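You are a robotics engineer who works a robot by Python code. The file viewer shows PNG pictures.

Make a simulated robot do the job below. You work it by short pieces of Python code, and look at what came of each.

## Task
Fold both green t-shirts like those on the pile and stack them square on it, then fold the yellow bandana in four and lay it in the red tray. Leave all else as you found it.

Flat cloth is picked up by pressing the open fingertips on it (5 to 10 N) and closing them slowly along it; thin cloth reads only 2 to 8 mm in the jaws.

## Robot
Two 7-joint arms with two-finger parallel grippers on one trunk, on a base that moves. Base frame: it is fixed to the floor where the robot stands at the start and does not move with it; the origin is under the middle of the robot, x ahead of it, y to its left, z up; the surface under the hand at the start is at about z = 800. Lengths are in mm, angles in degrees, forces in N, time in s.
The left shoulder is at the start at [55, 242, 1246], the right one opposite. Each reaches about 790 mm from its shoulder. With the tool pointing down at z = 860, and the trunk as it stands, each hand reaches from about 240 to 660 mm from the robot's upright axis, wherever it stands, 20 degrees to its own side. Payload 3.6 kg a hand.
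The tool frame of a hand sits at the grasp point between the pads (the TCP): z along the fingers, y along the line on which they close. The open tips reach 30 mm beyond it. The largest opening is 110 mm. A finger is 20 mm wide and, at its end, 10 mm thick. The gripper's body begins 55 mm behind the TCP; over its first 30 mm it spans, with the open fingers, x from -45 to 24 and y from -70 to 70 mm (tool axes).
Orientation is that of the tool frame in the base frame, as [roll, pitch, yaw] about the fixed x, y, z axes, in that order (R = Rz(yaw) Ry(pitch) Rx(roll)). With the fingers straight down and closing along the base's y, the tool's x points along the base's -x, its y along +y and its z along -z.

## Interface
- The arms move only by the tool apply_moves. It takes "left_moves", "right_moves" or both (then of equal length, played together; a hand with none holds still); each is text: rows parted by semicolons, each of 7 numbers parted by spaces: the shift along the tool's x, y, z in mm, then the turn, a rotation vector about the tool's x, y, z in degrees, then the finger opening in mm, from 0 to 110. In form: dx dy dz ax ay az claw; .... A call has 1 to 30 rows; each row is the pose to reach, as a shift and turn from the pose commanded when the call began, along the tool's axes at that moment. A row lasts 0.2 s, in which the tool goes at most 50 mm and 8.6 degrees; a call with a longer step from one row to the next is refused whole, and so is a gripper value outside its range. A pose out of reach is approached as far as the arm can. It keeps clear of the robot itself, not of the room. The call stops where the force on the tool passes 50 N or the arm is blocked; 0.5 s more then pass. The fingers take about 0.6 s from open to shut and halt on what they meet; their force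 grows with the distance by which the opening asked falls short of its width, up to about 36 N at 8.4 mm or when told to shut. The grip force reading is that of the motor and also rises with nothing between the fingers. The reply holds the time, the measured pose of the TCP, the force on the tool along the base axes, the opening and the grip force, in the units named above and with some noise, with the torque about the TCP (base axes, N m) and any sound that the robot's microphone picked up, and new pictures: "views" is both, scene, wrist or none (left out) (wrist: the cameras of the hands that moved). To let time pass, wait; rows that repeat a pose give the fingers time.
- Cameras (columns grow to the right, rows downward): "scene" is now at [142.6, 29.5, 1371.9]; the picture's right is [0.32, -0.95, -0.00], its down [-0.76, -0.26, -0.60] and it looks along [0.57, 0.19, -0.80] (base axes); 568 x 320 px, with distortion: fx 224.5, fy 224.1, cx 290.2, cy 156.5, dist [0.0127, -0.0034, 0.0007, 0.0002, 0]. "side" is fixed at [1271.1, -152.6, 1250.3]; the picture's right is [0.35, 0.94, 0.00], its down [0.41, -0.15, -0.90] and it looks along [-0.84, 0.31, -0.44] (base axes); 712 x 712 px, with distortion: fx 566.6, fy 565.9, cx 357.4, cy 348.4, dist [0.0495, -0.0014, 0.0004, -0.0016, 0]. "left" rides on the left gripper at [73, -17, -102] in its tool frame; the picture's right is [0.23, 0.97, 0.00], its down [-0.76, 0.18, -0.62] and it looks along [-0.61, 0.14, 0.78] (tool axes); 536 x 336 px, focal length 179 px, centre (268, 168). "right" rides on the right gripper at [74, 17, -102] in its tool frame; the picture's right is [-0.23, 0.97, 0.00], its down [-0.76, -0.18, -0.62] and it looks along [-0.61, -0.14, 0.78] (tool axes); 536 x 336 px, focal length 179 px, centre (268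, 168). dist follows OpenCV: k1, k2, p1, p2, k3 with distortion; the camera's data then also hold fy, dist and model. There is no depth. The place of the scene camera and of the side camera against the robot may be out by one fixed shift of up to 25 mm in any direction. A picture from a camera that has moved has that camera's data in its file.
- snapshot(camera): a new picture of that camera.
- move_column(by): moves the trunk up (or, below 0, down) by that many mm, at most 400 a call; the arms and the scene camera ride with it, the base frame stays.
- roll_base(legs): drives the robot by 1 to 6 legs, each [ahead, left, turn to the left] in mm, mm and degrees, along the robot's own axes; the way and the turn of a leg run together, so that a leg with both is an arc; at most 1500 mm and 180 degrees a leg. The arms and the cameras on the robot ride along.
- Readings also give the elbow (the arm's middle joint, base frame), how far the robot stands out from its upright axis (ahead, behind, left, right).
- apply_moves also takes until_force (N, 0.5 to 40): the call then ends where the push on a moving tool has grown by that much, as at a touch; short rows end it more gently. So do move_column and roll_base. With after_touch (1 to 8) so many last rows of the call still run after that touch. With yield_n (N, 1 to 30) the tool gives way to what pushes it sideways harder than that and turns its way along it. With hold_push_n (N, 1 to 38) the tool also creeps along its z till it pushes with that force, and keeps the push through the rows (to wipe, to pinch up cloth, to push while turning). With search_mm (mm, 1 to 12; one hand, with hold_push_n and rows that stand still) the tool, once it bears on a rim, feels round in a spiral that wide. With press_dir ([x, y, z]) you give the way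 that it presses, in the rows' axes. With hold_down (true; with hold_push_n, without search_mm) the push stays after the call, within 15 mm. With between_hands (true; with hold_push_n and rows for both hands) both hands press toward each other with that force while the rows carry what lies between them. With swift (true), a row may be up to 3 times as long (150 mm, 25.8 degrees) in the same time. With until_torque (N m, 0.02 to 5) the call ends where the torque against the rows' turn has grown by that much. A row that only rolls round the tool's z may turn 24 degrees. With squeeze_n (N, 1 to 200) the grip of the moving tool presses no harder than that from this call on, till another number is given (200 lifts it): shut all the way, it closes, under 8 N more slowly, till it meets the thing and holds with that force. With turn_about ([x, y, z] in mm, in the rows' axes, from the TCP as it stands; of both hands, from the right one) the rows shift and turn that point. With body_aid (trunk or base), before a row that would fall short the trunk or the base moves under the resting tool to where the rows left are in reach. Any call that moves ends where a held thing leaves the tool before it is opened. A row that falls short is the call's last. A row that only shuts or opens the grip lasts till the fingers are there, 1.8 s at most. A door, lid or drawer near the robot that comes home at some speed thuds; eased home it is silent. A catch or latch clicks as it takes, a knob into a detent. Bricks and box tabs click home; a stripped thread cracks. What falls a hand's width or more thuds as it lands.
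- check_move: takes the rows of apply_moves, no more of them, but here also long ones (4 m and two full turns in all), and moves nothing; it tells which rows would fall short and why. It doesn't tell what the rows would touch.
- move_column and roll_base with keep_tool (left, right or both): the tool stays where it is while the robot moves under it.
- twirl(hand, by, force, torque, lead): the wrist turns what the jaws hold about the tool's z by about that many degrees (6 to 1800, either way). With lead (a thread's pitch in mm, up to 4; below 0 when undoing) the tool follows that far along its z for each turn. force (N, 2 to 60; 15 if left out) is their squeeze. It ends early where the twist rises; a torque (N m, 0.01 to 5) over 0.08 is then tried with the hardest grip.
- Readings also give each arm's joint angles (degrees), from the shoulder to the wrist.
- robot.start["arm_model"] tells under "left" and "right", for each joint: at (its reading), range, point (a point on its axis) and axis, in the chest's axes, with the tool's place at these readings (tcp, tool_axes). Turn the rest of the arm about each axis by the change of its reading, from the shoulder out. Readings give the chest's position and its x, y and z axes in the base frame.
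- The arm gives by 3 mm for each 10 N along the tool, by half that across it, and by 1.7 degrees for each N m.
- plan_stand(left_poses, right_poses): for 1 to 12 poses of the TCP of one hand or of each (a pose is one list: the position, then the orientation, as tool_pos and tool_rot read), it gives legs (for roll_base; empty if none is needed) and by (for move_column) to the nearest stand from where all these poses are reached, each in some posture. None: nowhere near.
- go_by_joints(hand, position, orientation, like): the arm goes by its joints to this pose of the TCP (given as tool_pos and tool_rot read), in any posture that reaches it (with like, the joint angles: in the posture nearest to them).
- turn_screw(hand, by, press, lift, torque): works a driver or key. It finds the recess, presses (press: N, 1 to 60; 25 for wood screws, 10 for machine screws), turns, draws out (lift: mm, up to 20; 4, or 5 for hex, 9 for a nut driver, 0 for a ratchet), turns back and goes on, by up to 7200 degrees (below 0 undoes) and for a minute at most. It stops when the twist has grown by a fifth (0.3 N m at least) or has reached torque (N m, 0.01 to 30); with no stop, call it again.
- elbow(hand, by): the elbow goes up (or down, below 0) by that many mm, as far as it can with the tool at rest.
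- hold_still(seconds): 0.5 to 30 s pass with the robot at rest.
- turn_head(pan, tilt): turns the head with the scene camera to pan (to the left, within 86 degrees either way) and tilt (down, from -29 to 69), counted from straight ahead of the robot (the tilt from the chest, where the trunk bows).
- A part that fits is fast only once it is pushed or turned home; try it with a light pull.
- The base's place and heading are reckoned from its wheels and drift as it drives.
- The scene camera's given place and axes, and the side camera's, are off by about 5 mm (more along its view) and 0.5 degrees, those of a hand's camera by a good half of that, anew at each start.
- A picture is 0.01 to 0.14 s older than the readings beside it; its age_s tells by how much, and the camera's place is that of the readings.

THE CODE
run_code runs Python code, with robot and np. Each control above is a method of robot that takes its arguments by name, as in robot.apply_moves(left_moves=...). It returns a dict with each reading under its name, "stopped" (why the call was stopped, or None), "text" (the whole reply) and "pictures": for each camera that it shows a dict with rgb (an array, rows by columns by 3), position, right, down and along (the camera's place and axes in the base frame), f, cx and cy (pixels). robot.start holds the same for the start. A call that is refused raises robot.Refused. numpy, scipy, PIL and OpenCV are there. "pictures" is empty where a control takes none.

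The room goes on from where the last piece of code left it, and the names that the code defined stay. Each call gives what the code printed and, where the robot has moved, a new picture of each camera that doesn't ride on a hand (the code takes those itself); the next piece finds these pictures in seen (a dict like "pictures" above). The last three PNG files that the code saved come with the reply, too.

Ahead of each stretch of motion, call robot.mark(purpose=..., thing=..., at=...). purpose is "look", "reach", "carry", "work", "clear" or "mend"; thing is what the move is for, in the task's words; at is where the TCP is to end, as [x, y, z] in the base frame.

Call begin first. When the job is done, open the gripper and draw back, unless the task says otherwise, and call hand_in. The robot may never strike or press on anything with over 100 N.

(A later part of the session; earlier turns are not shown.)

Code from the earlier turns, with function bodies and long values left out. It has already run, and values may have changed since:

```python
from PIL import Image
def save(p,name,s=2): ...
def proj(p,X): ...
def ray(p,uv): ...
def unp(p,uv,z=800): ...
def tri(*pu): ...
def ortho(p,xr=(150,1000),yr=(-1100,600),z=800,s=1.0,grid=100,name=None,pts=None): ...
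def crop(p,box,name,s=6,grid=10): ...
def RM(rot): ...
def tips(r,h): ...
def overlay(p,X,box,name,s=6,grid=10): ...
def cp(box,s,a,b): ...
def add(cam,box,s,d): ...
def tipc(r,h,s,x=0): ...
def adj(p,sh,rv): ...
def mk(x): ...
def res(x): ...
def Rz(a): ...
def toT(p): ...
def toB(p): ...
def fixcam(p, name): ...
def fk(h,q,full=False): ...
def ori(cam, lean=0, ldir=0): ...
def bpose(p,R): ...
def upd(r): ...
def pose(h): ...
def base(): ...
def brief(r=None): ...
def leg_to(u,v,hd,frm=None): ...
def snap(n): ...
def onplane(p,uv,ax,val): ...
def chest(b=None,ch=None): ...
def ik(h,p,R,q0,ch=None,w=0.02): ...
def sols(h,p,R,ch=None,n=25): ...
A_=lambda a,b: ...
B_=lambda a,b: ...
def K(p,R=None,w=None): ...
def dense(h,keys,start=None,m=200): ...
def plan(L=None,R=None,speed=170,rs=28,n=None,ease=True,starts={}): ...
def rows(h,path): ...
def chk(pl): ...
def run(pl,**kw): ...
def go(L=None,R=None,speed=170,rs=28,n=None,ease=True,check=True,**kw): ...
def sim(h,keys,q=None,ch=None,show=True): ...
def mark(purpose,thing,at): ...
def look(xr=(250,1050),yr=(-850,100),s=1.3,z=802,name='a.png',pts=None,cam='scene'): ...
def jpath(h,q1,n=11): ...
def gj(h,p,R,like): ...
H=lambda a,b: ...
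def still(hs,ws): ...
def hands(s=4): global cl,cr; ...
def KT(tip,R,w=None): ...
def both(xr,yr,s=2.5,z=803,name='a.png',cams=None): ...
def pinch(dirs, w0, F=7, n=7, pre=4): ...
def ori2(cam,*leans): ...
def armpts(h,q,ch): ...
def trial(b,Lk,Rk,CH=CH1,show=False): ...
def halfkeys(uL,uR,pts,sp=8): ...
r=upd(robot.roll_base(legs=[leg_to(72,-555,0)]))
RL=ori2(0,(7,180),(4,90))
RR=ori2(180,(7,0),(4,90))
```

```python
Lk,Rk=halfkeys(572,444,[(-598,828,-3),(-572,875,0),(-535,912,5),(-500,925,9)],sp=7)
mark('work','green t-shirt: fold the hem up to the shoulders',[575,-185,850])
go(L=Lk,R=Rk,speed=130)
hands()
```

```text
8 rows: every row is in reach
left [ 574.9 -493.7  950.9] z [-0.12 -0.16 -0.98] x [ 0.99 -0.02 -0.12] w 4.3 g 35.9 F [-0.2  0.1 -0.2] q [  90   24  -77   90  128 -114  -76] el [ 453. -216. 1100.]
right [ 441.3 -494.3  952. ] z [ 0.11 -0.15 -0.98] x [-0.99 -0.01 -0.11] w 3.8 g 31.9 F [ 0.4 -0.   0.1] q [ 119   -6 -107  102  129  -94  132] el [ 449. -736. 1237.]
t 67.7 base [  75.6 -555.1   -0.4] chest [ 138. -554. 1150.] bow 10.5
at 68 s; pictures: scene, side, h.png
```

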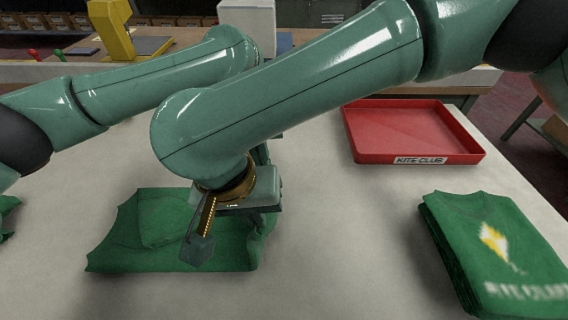

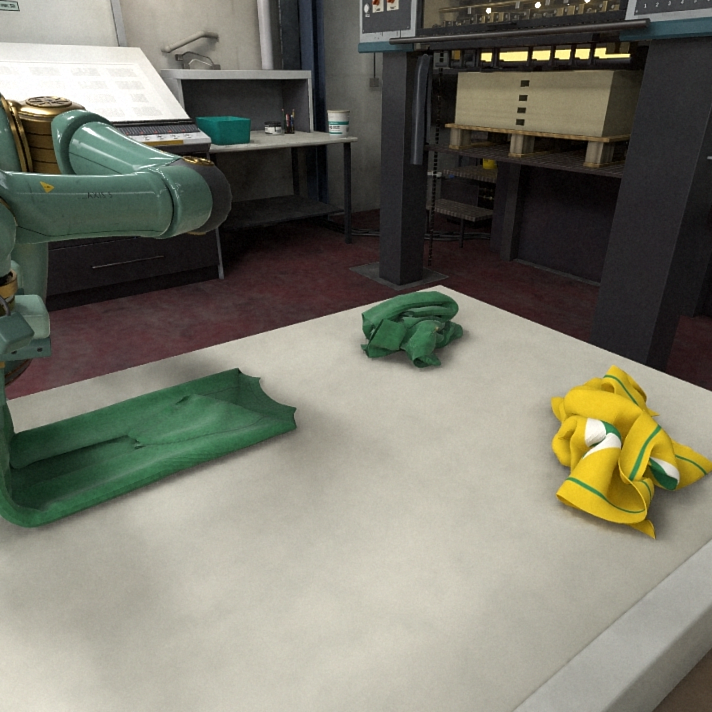

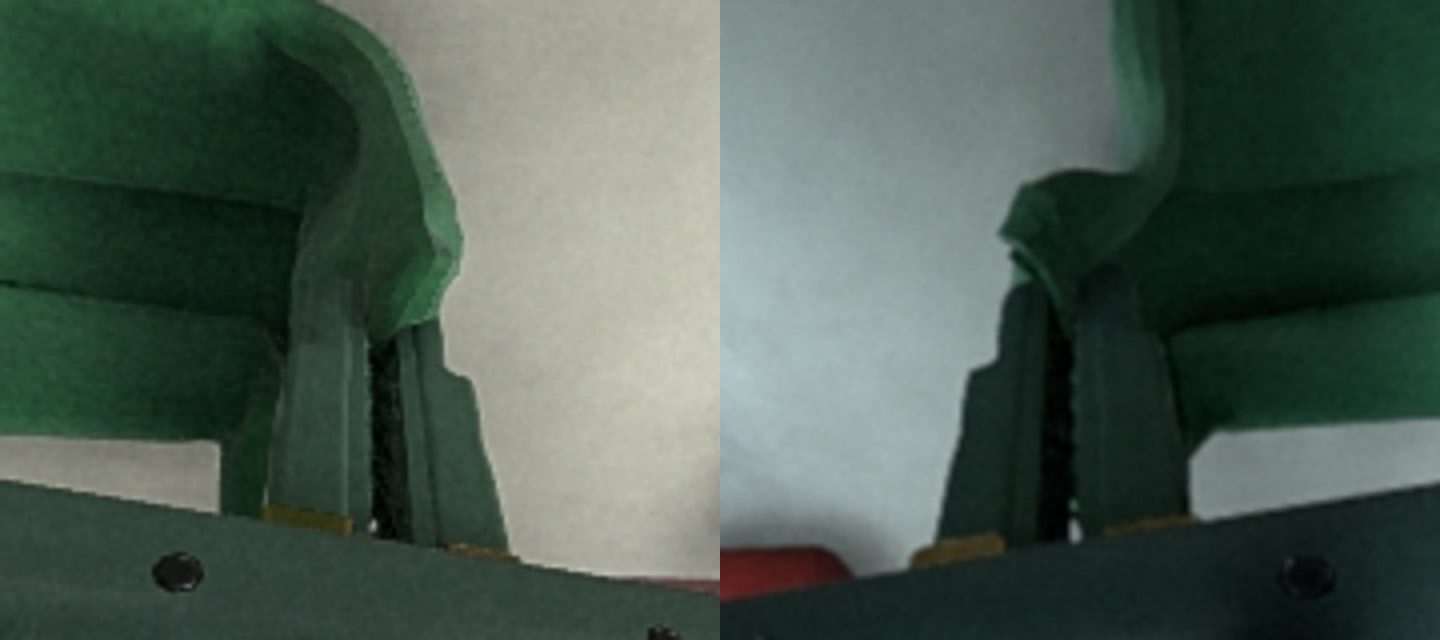

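```python
r=upd(robot.roll_base(legs=[leg_to(75.6,-310,-0.4)]));brief(r)
cl=snap('left');cr=snap('right')
both(((370,650),(370,650)),((-340,-80),(-340,-80)),s=2.8,z=806)
```

```text
left [ 577.  -252.9  950.9] z [-0.12 -0.16 -0.98] x [ 0.99 -0.03 -0.12] w 4.3 g 35.7 F [-0.  -0.4  0. ] q [  90   24  -77   90  128 -114  -76] el [ 457.   26. 1100.]
right [ 442.8 -252.5  951.6] z [ 0.11 -0.16 -0.98] x [-0.99 -0.01 -0.11] w 3.8 g 32.0 F [ 0.2 -0.3  0. ] q [ 119   -7 -107  102  129  -94  132] el [ 448. -494. 1237.]
t 70.1 base [  73.4 -303.9   -1.1] chest [ 139. -309. 1150.] bow 10.5
at 71 s; pictures: scene, side, a.png
```

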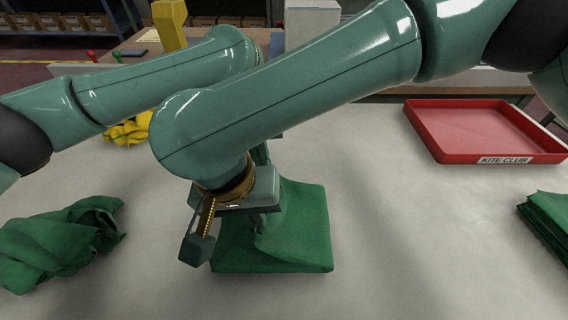

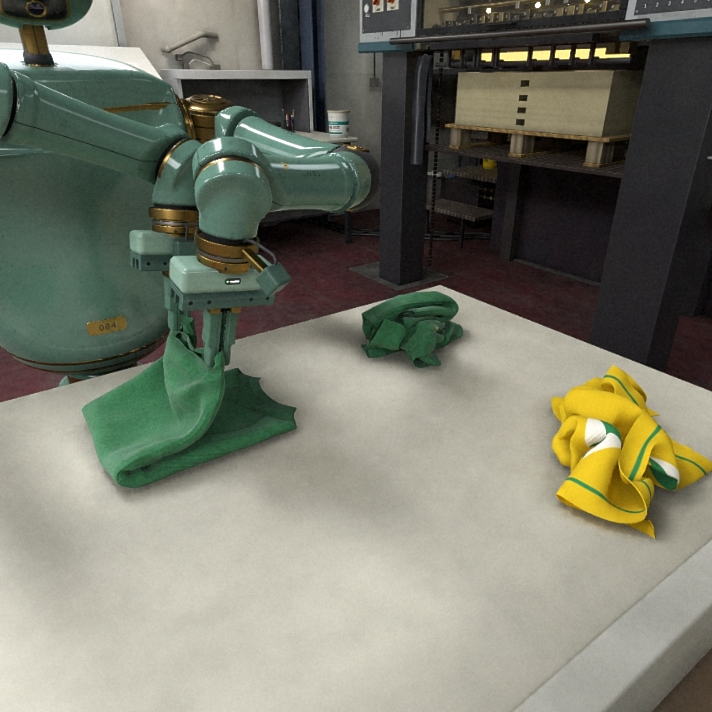

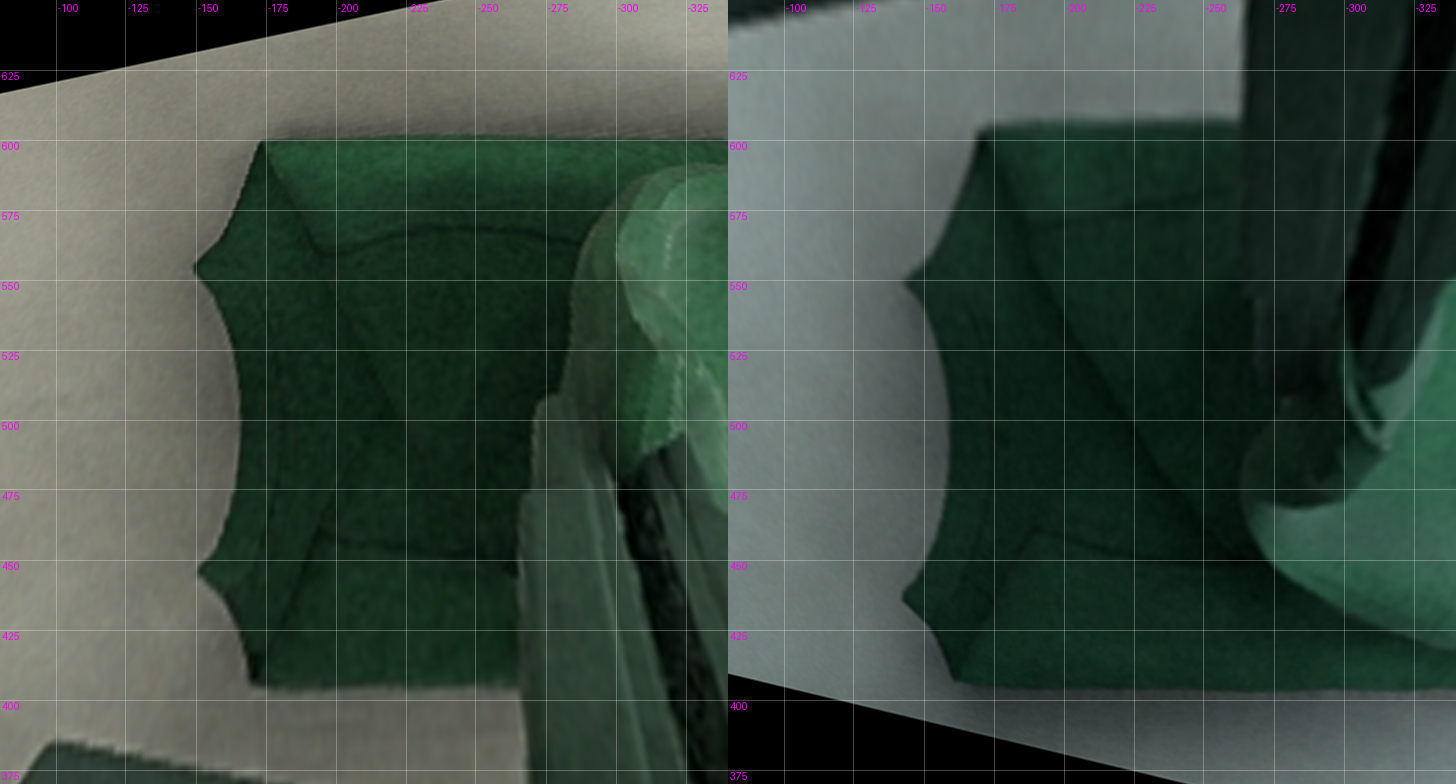

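```python
Lk,Rk=halfkeys(569,440,[(-228,890,14),(-205,850,19),(-194,826,21)],sp=7)
go(L=Lk,R=Rk,speed=110)
c=look(xr=(330,750),yr=(-550,-50),s=2.2,z=815)
hands()
```

```text
7 rows: every row is in reach
left [ 571.8 -183.6  853.7] z [-0.12 -0.35 -0.93] x [ 0.99 -0.05 -0.11] w 4.3 g 36.0 F [-0.3  0.1  0.2] q [  69   37  -67   94  115  -99 -100] el [ 397.   95. 1020.]
right [ 435.8 -183.9  854.1] z [ 0.12 -0.35 -0.93] x [-0.99 -0.04 -0.11] w 3.8 g 33.0 F [ 0.9 -0.6  0.5] q [  79  -23  -93   72  120 -144  150] el [ 411. -407. 1044.]
t 76.8 base [  73.4 -303.9   -1.1] chest [ 139. -310. 1150.] bow 10.5
at 77 s; pictures: scene, side, a.png, h.png
```

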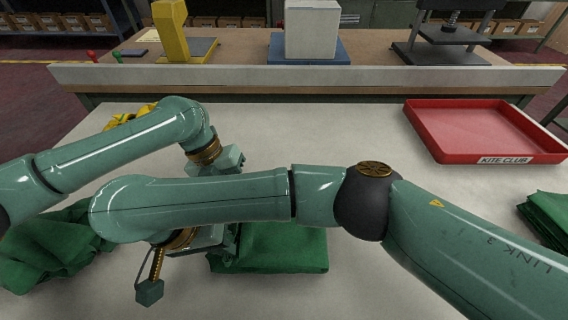

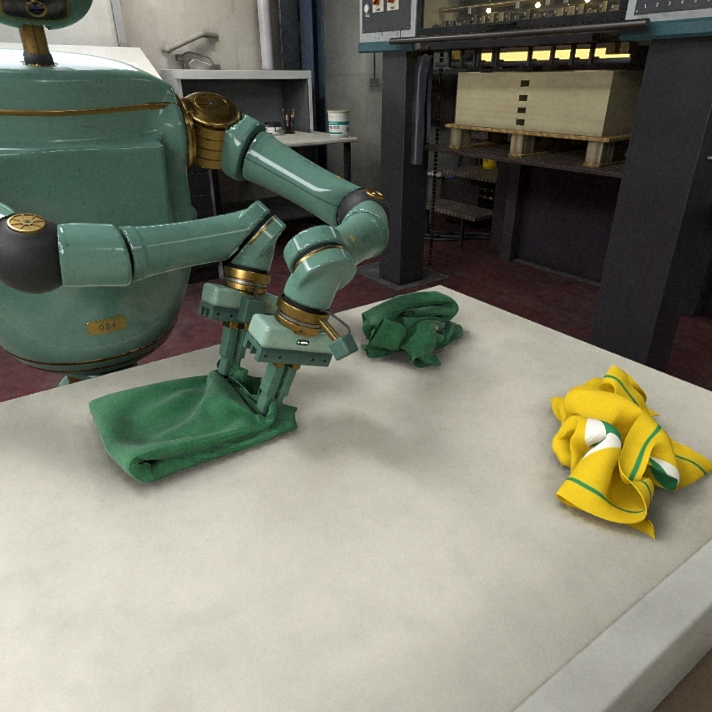

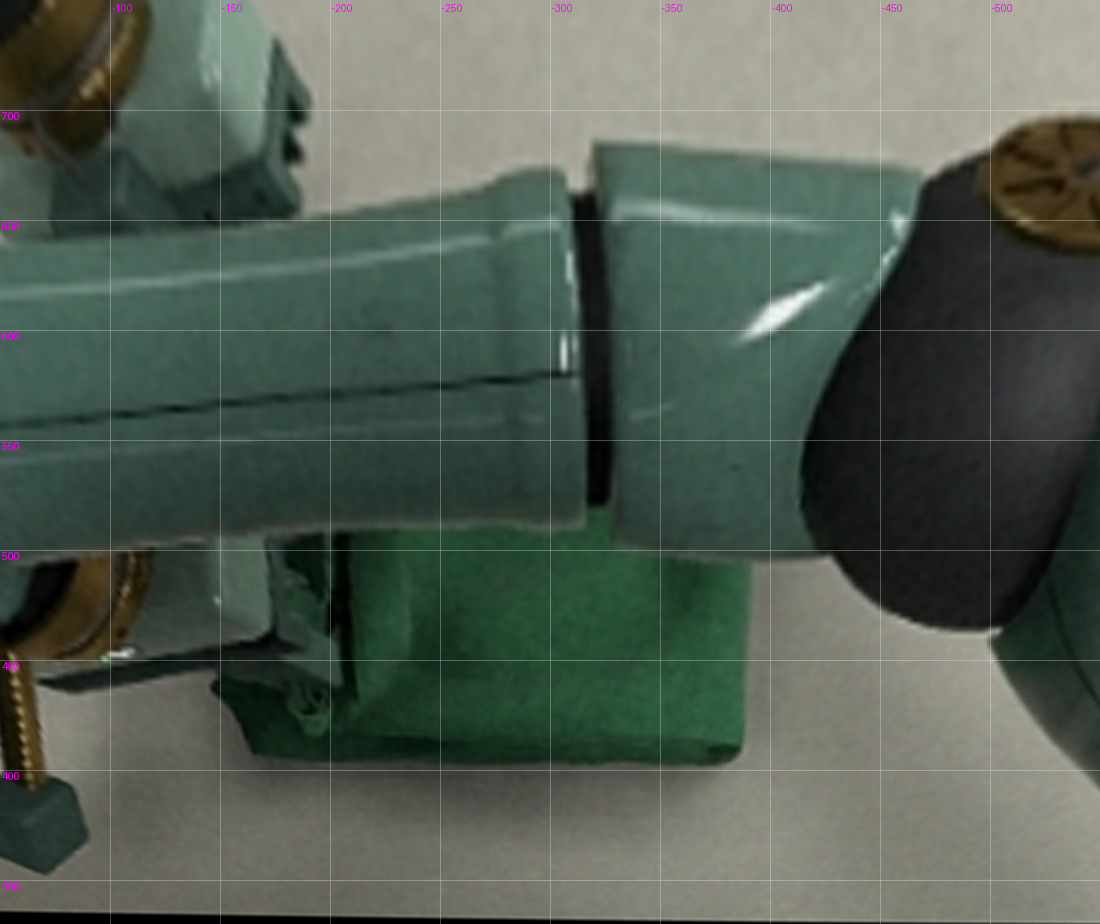

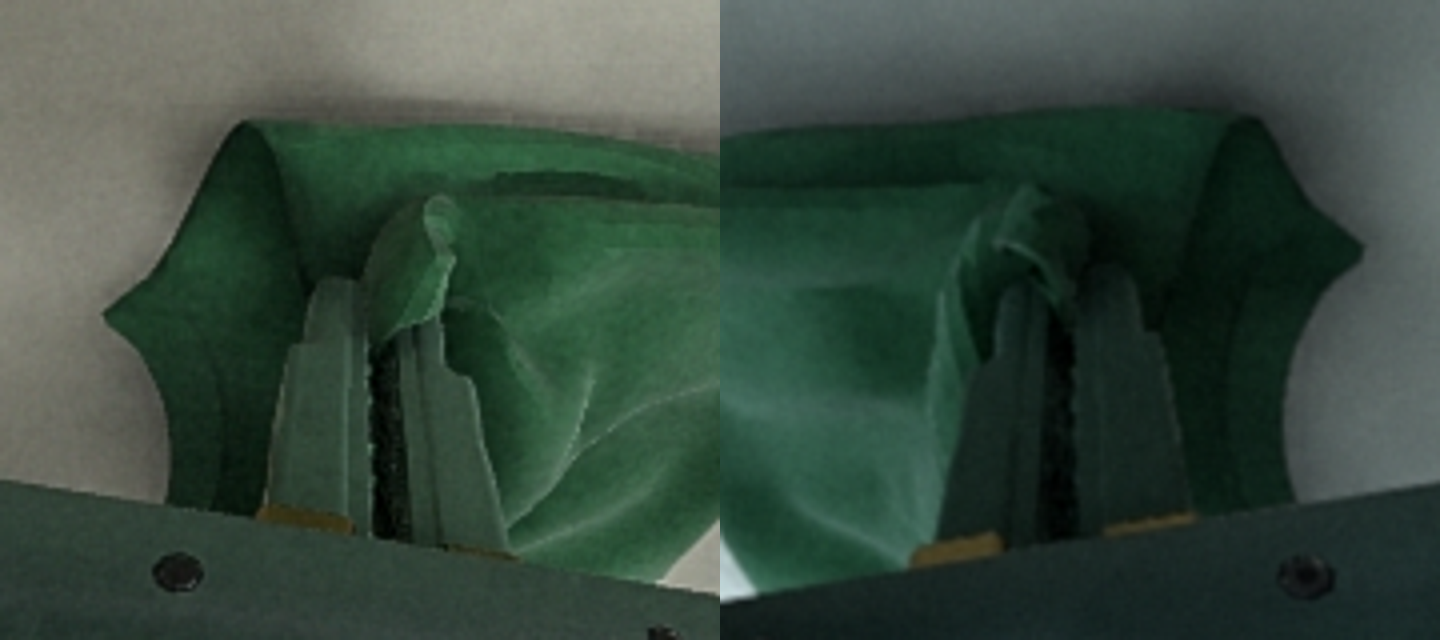

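```python
mark('clear','green t-shirt',[575,-200,910])
Lk,Rk=halfkeys(569,440,[(-175,831,14),(-162,840,9),(-175,880,4)],sp=7)
Lk=[(p,R,w) for (p,R,_),w in zip(Lk,(24,30,44))];Rk=[(p,R,w) for (p,R,_),w in zip(Rk,(24,30,44))]
pl=plan(L=Lk,R=Rk,speed=90);st_=still(('left','right'),[13,24])
pl={h:st_[h]+[(p,R,max(w,24)) for p,R,w in pl[h]] for h in pl}
if chk(pl): run(pl)
hands()
cs=snap('side');crop(cs,(60,330,330,500),'c.png',5,0)
```

```text
8 rows: every row is in reach
left [ 573.  -173.2  910.5] z [-0.12 -0.07 -0.99] x [ 0.99 -0.01 -0.12] w 44.3 g 0.1 F [0.3 0.  0. ] q [  85   34  -78   96  124 -116  -80] el [ 432.   78. 1082.]
right [ 435.7 -172.4  909.8] z [ 0.12 -0.07 -0.99] x [-0.99 -0.02 -0.12] w 44.8 g 0.0 F [ 0.3 -0.2  0.1] q [  82  -16  -84   88  114 -133  147] el [ 434. -445. 1057.]
t 84.3 base [  73.4 -303.9   -1.1] chest [ 139. -310. 1150.] bow 10.5
at 84 s; pictures: scene, side, h.png, c.png
```

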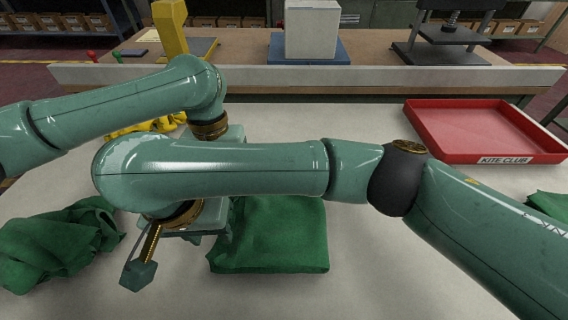

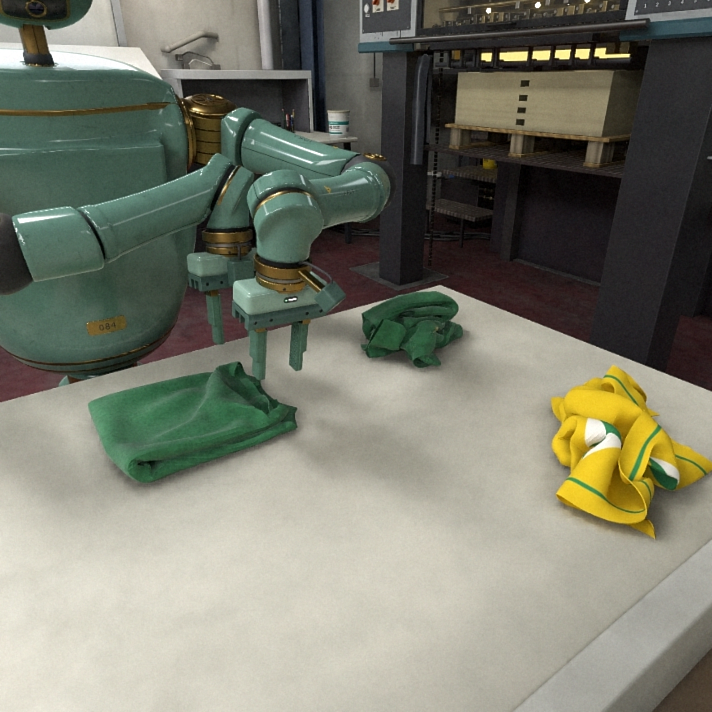

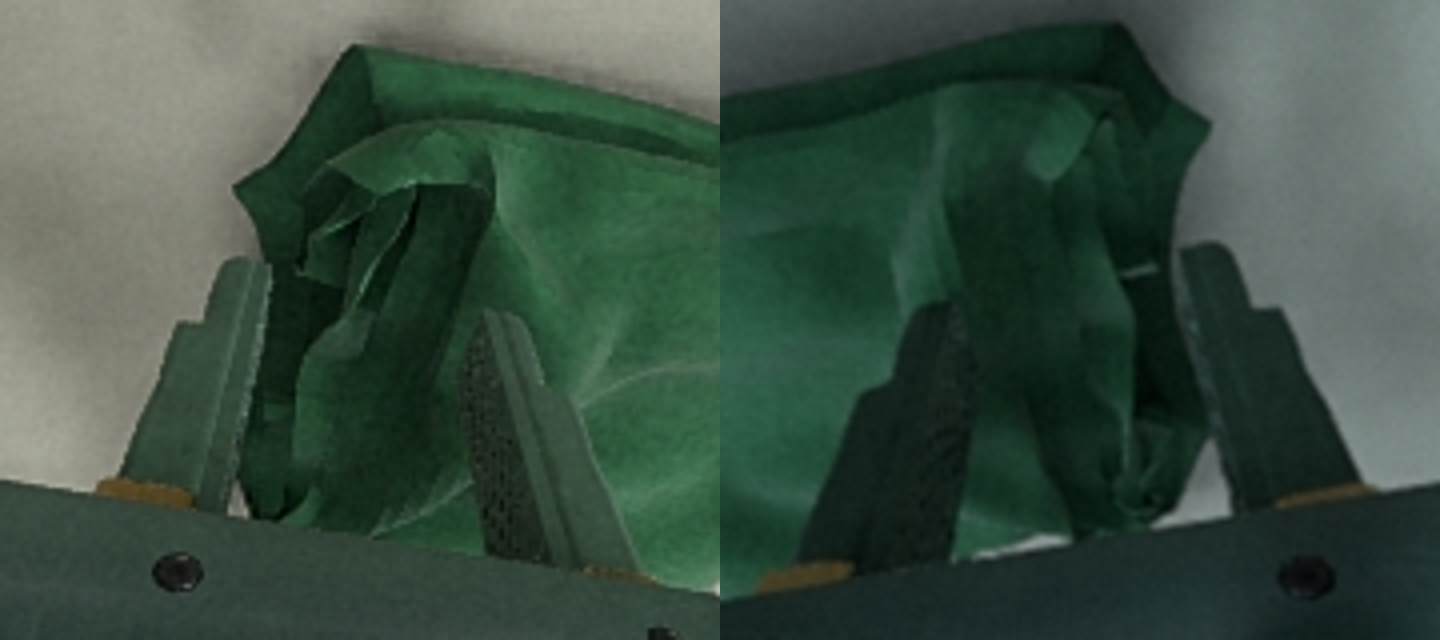

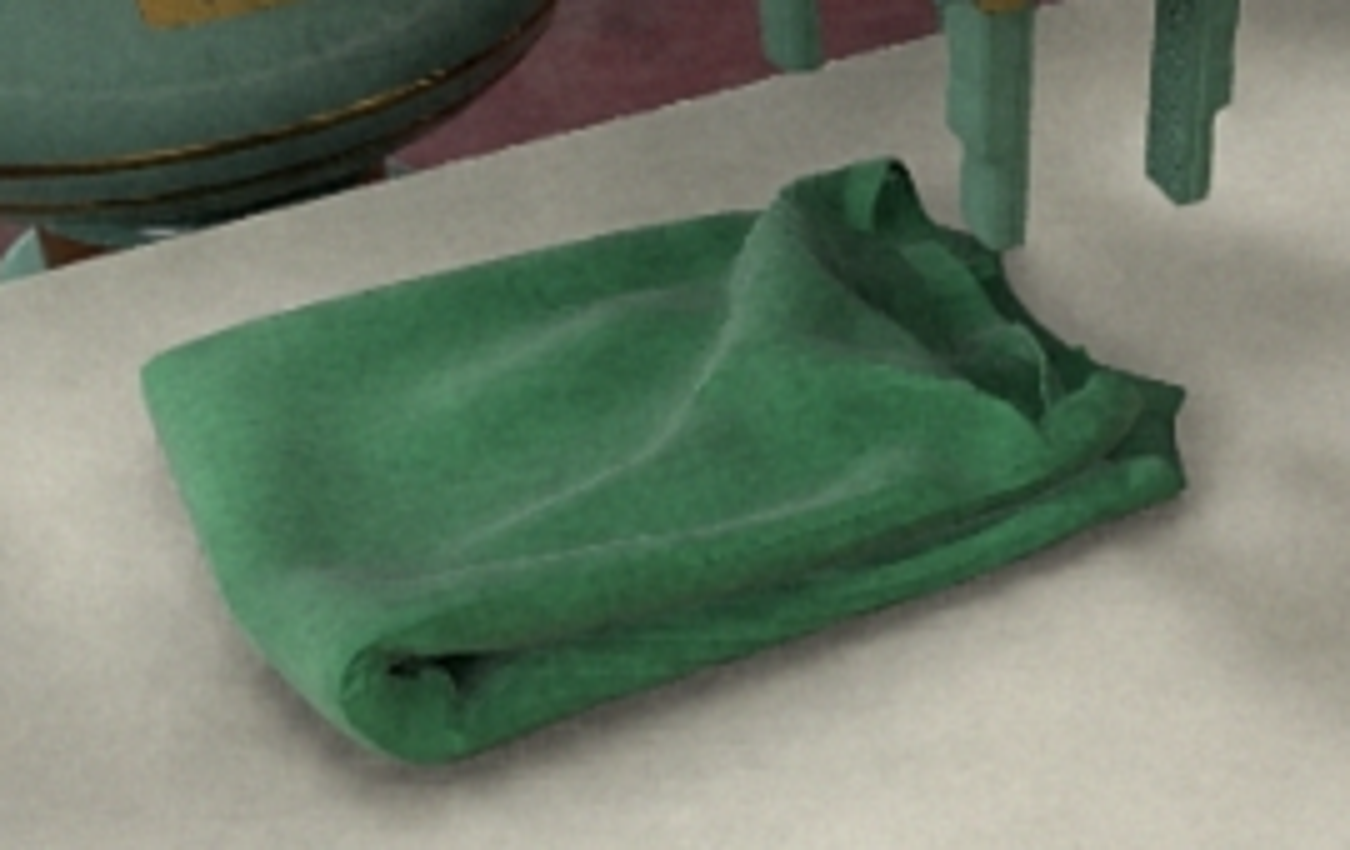

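```python
mark('reach','folded green t-shirt, at the fold',[572,-378,885])
r=upd(robot.roll_base(legs=[leg_to(70,-410,0)]));brief(r)
RL=ori2(0,(7,180),(10,90));RR=ori2(180,(7,0),(10,90))
go(L=[KT([570,-374,865],RL,62)],R=[KT([436,-374,865],RR,62)],rs=30)
cl=snap('left');cr=snap('right')
both(((400,650),(370,620)),((-470,-250),(-470,-250)),s=3.2,z=815)
```

```text
left [ 566.8 -269.2  909.7] z [-0.12 -0.07 -0.99] x [ 0.99  0.01 -0.12] w 44.3 g 0.0 F [ 0.1 -0.   0.2] q [  85   34  -78   96  124 -116  -80] el [ 420.  -21. 1081.]
right [ 429.6 -270.9  909.6] z [ 0.12 -0.07 -0.99] x [-0.99 -0.03 -0.12] w 44.8 g 0.1 F [-0.1  0.1  0.1] q [  82  -16  -84   88  114 -133  147] el [ 432. -544. 1057.]
t 86.0 base [  72.8 -414.9    0.4] chest [ 135. -413. 1150.] bow 10.5
4 rows: every row is in reach
left [ 573.4 -379.8  894.4] z [-0.13  0.17 -0.98] x [ 0.99  0.02 -0.12] w 62.4 g 0.0 F [ 0.4 -0.   0.5] q [  92    8  -89   76  128 -123  -68] el [ 464. -157. 1098.]
right [ 432.6 -379.1  894.5] z [ 0.12  0.17 -0.98] x [-0.99  0.02 -0.12] w 61.8 g 0.2 F [-0.5  0.4  0. ] q [  70   11  -76  118  102 -126  142] el [ 426. -688.  994.]
t 87.2 base [  72.8 -414.9    0.4] chest [ 135. -414. 1150.] bow 10.6
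at 87 s; pictures: scene, side, a.png
```

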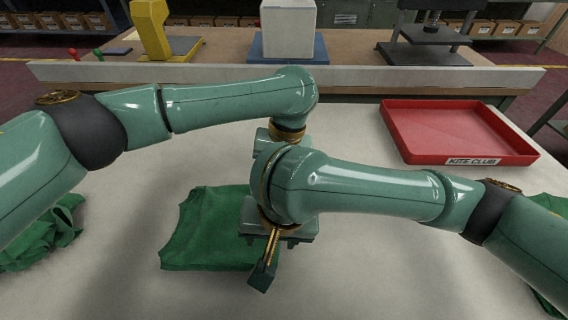

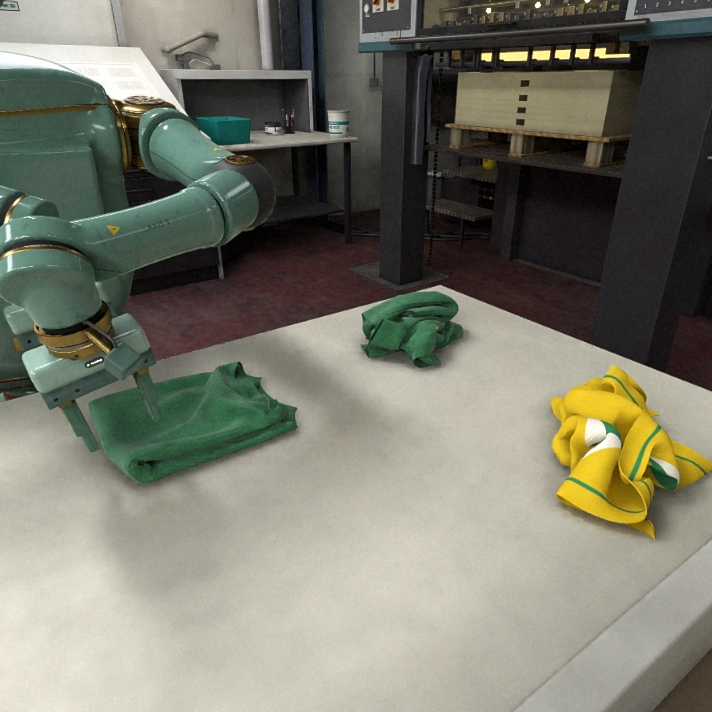

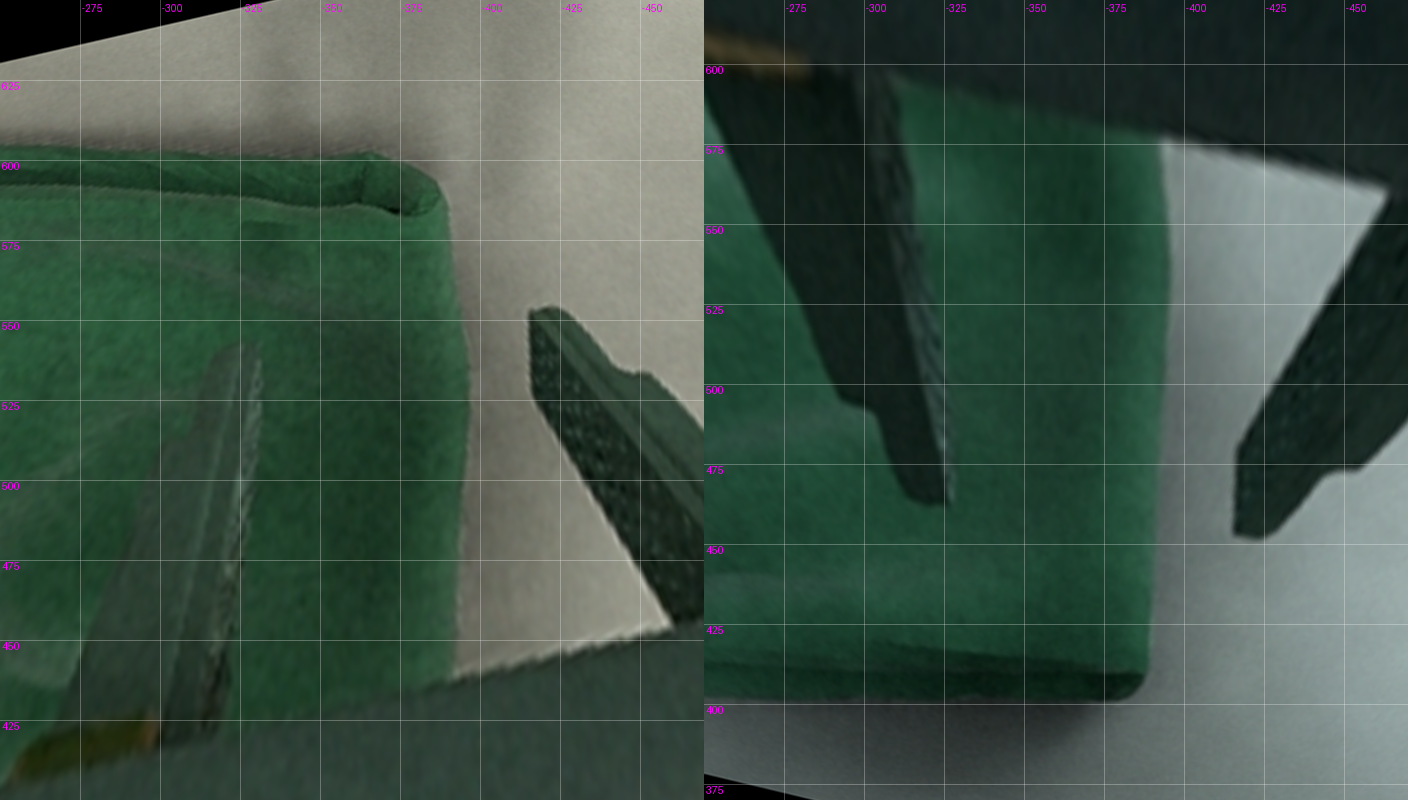

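```python
go(L=[KT([568,-375,817],RL,62)],R=[KT([436,-374,817],RR,62)],speed=70)
pinch({'left':[0,.9,0],'right':[0,.9,0]},62,pre=5,n=9)
hands()
```

```text
4 rows: every row is in reach
left [ 572.  -380.2  846.4] z [-0.12  0.17 -0.98] x [ 0.99  0.02 -0.12] w 62.4 g 0.0 F [ 0.3 -0.1 -0.1] q [  85    7  -89   74  119 -119  -72] el [ 456. -161. 1066.]
right [ 432.6 -379.6  846.2] z [ 0.13  0.18 -0.98] x [-0.99  0.02 -0.13] w 61.8 g 0.1 F [-0.2  0.6  0.3] q [  61   12  -76  116   90 -122  134] el [ 399. -692.  955.]
t 88.5 base [  72.9 -415.     0.4] chest [ 135. -414. 1151.] bow 10.5
left [ 570.3 -353.9  838.3] z [-0.12  0.17 -0.98] x [ 0.99  0.02 -0.11] w 7.6 g 28.3 F [-1.3 -1.7  7.2] q [  84   12  -89   78  117 -118  -73] el [ 452. -136. 1060.]
right [ 433.6 -352.7  840.4] z [ 0.13  0.18 -0.98] x [-0.99  0.02 -0.13] w 10.8 g 31.9 F [ 2.6 -0.5  6.6] q [  61    7  -77  110   88 -121  133] el [ 399. -666.  953.]
t 91.8 base [  72.9 -415.     0.4] chest [ 134. -415. 1151.] bow 10.5
at 92 s; pictures: scene, side, h.png
```

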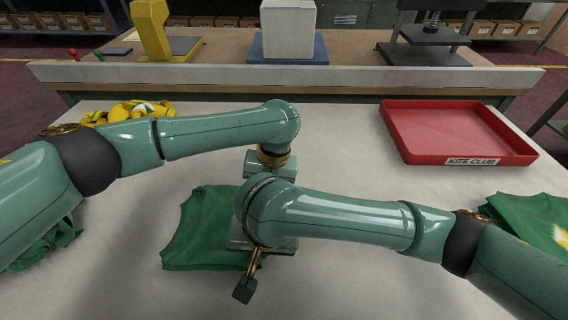

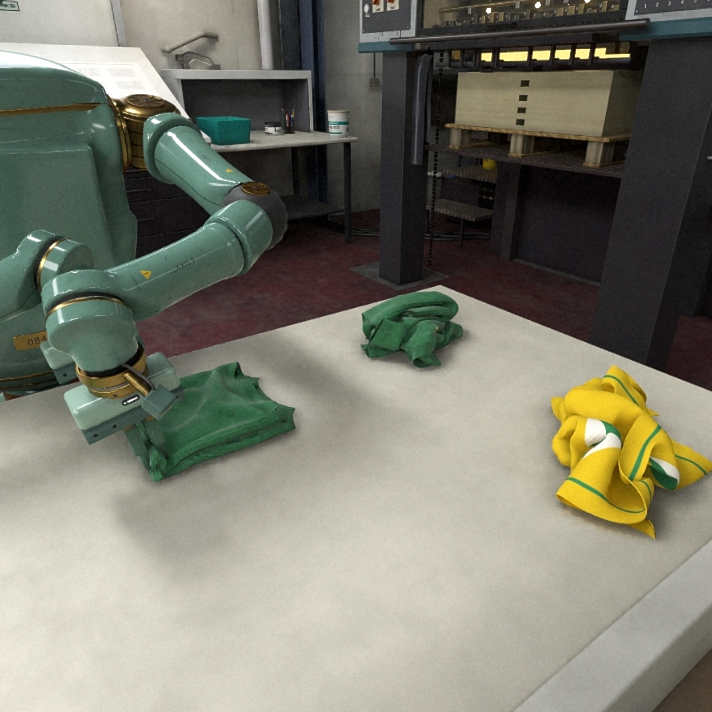

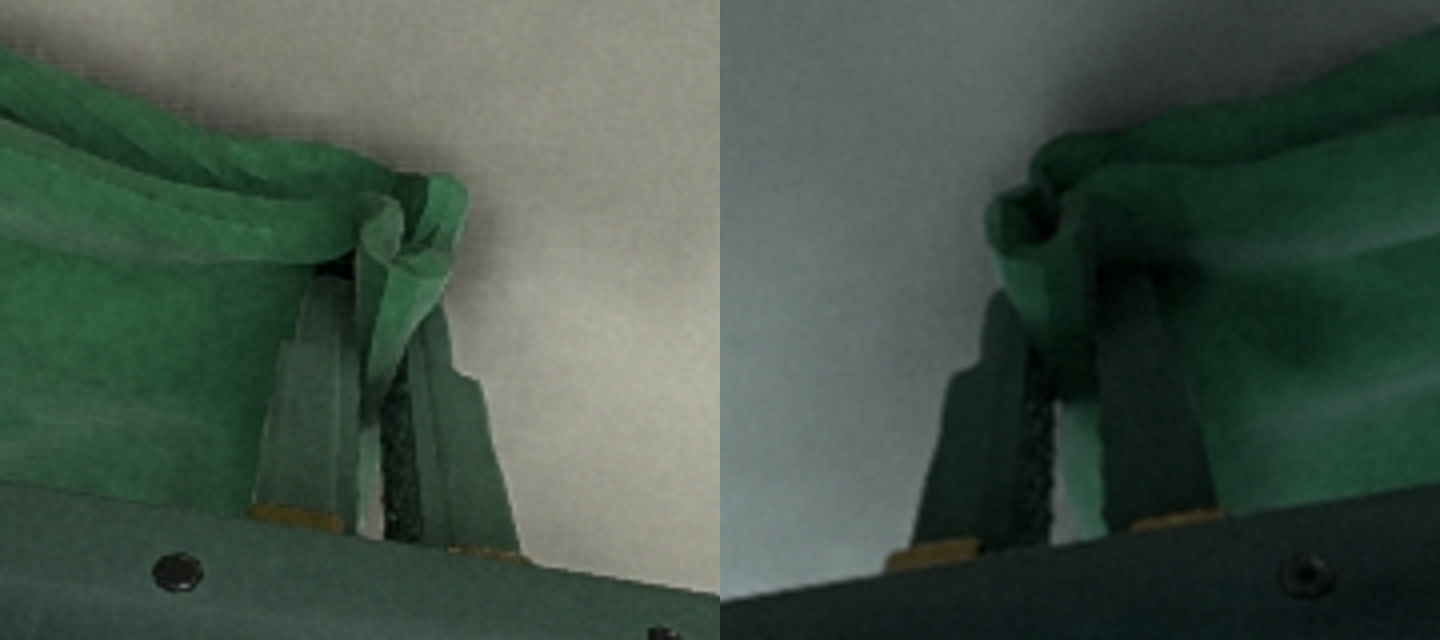

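```python
mark('carry','folded green t-shirt to the pile',[520,-935,1100])
Lk,Rk=halfkeys(568,436,[(-343,850,-8),(-322,910,-4),(-300,950,0)],sp=7)
go(L=Lk,R=Rk,speed=130)
r=upd(robot.move_column(by=120));brief(r)
hands()
```

```text
7 rows: every row is in reach
left [ 572.4 -298.   977. ] z [-0.12  0.   -0.99] x [ 0.99  0.   -0.12] w 7.3 g 27.4 F [-1.5 -0.1 -0.7] q [  98   28  -83   92  137 -123  -72] el [ 444.  -53. 1136.]
right [ 431.9 -298.7  976.9] z [ 0.12 -0.   -0.99] x [-0.99 -0.   -0.12] w 10.3 g 30.5 F [ 2.1 -0.1  0.1] q [  92   -9  -80   98  124 -131  152] el [ 455. -578. 1108.]
t 93.7 base [  72.7 -415.     0.4] chest [ 136. -414. 1150.] bow 10.6
left [ 573.3 -297.5 1095.9] z [-0.12  0.   -0.99] x [ 0.99  0.   -0.12] w 7.3 g 27.6 F [-0.8  0.  -0.2] q [  93   24  -84   82  136 -122  -80] el [ 416.  -72. 1262.]
right [ 433.4 -298.8 1096.1] z [ 0.11 -0.   -0.99] x [-0.99 -0.   -0.11] w 10.3 g 30.5 F [ 1.  -0.1 -0.6] q [ 113   -9 -104   91  128  -89  124] el [ 409. -579. 1357.]
t 96.0 base [  72.9 -415.     0.4] chest [ 100. -414. 1270.] bow 4.8
at 97 s; pictures: scene, side, h.png
```

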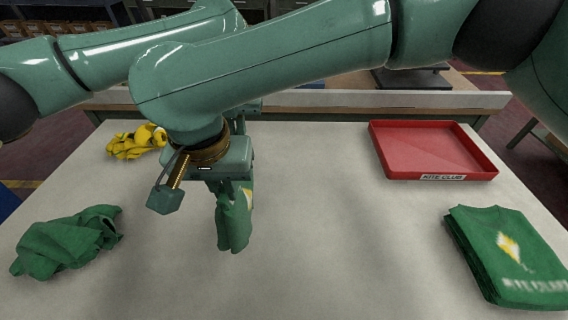

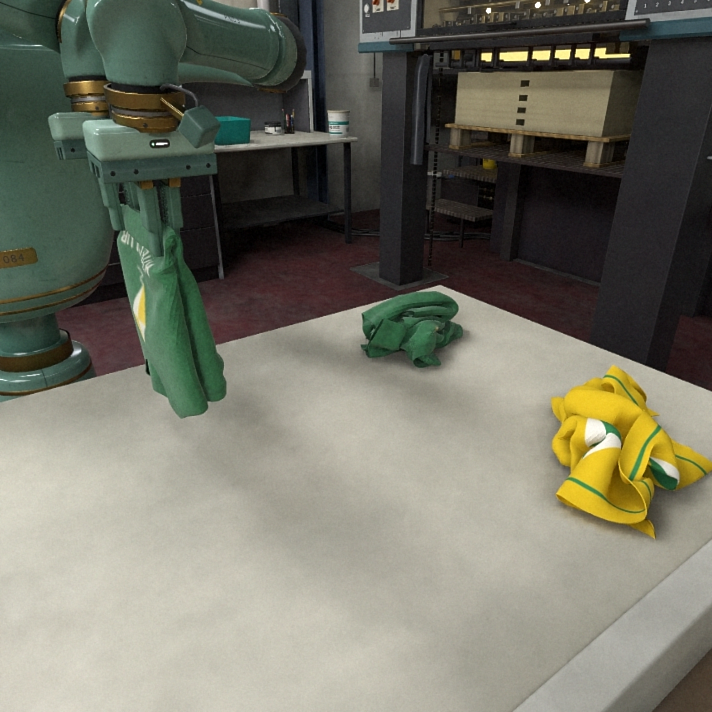

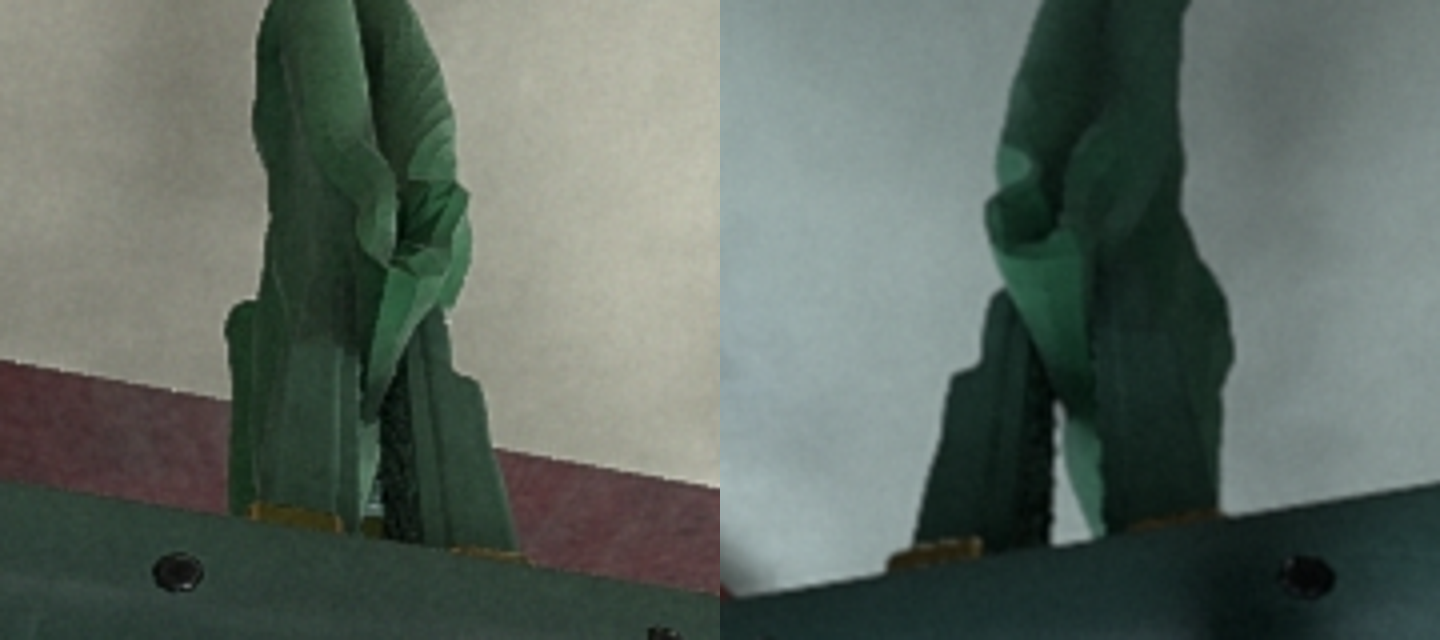

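```python
cs=snap('side');print('bottom',onplane(cs,(190,415),0,590),onplane(cs,(215,401),0,590))
def pair(cen,phi,half,lean=0,sp=7,w=0):
    # left hand at cen+half*dir(phi), cameras outward; lean>0 points the fingers toward heading phi-90
    d=np.array([np.cos(np.radians(phi)),np.sin(np.radians(phi)),0]);cen=np.array(cen,float)
    return (KT(cen+half*d,ori2(phi,(sp,phi+180),(lean,phi-90)),w),KT(cen-half*d,ori2(phi+180,(sp,phi),(lean,phi-90)),w))
def pairs(lst):
    o=[pair(*a) for a in lst];return dict(L=[a for a,b in o],R=[b for a,b in o])
go(**pairs([([530,-325,1078],22,66,2),([570,-355,1088],45,66,5),([615,-387,1096],68,66,9),([660,-415,1100],90,66,12)]),rs=32)
r=upd(robot.roll_base(legs=[leg_to(-70,-935,0)]));brief(r)
```

```text
bottom [ 590.  -295.8  867.5] [ 590.  -263.2  875.9]
16 rows: every row is in reach
left [ 653.6 -345.8 1130.4] z [ 0.2  -0.13 -0.97] x [ 0.03  0.99 -0.12] w 7.0 g 26.2 F [ 0.4 -1.6 -0.5] q [102  18 -94  72 120 -94  -8] el [ 422. -105. 1307.]
right [ 652.9 -483.8 1130.5] z [ 0.21  0.12 -0.97] x [ 0.02 -0.99 -0.11] w 9.5 g 27.0 F [-0.3  2.  -0.3] q [  95   18  -81   73  114 -104   -3] el [ 425. -722. 1273.]
t 100.8 base [  72.8 -414.9    0.4] chest [ 100. -414. 1270.] bow 4.8
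left [ 509.5 -859.8 1130.4] z [ 0.2  -0.13 -0.97] x [ 0.04  0.99 -0.12] w 7.0 g 26.7 F [ 0.2 -1.9 -0.2] q [102  18 -94  72 120 -94  -8] el [ 281. -616. 1307.]
right [ 507.1 -997.9 1130.5] z [ 0.21  0.11 -0.97] x [ 0.01 -0.99 -0.11] w 9.5 g 26.9 F [ 0.3  1.8 -0.4] q [  95   18  -81   73  114 -104   -3] el [  277. -1234.  1274.]
t 105.0 base [ -79.  -919.8   -0.7] chest [ -45. -922. 1270.] bow 4.8
at 105 s; pictures: scene, side
```

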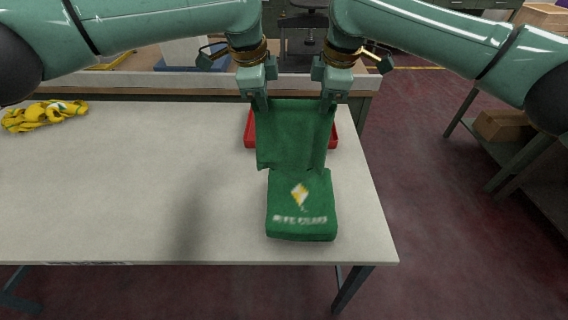

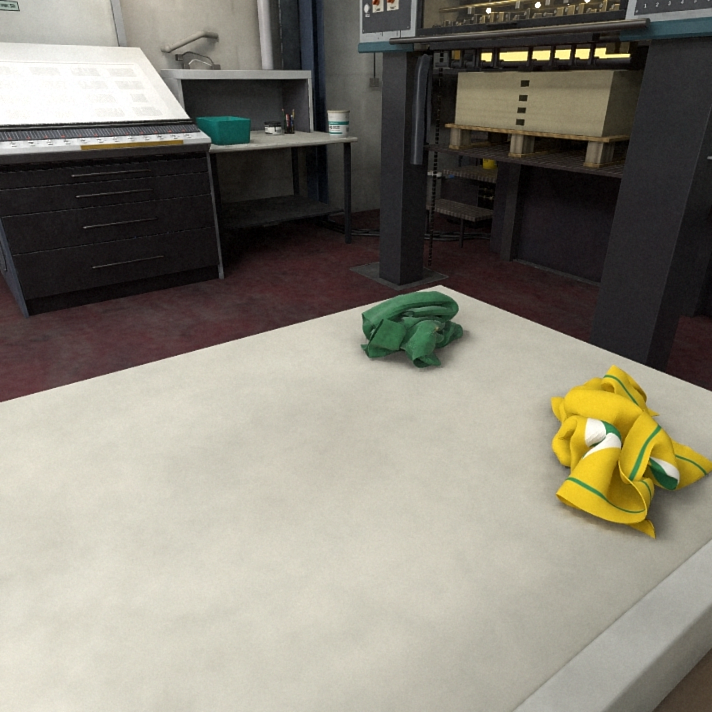

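```python
c=look(xr=(250,650),yr=(-1200,-750),s=2.4,z=845)
crop(c,(230,80,370,260),'b.png',6)
hands();I=Image.new('RGB',(1608,504))
for i,c_ in enumerate((cl,cr)): I.paste(Image.fromarray(c_['rgb']).resize((804,504),Image.BICUBIC),(804*i,0))
I.save('h.png')
```

```text
at 106 s; pictures: a.png, b.png, h.png
```

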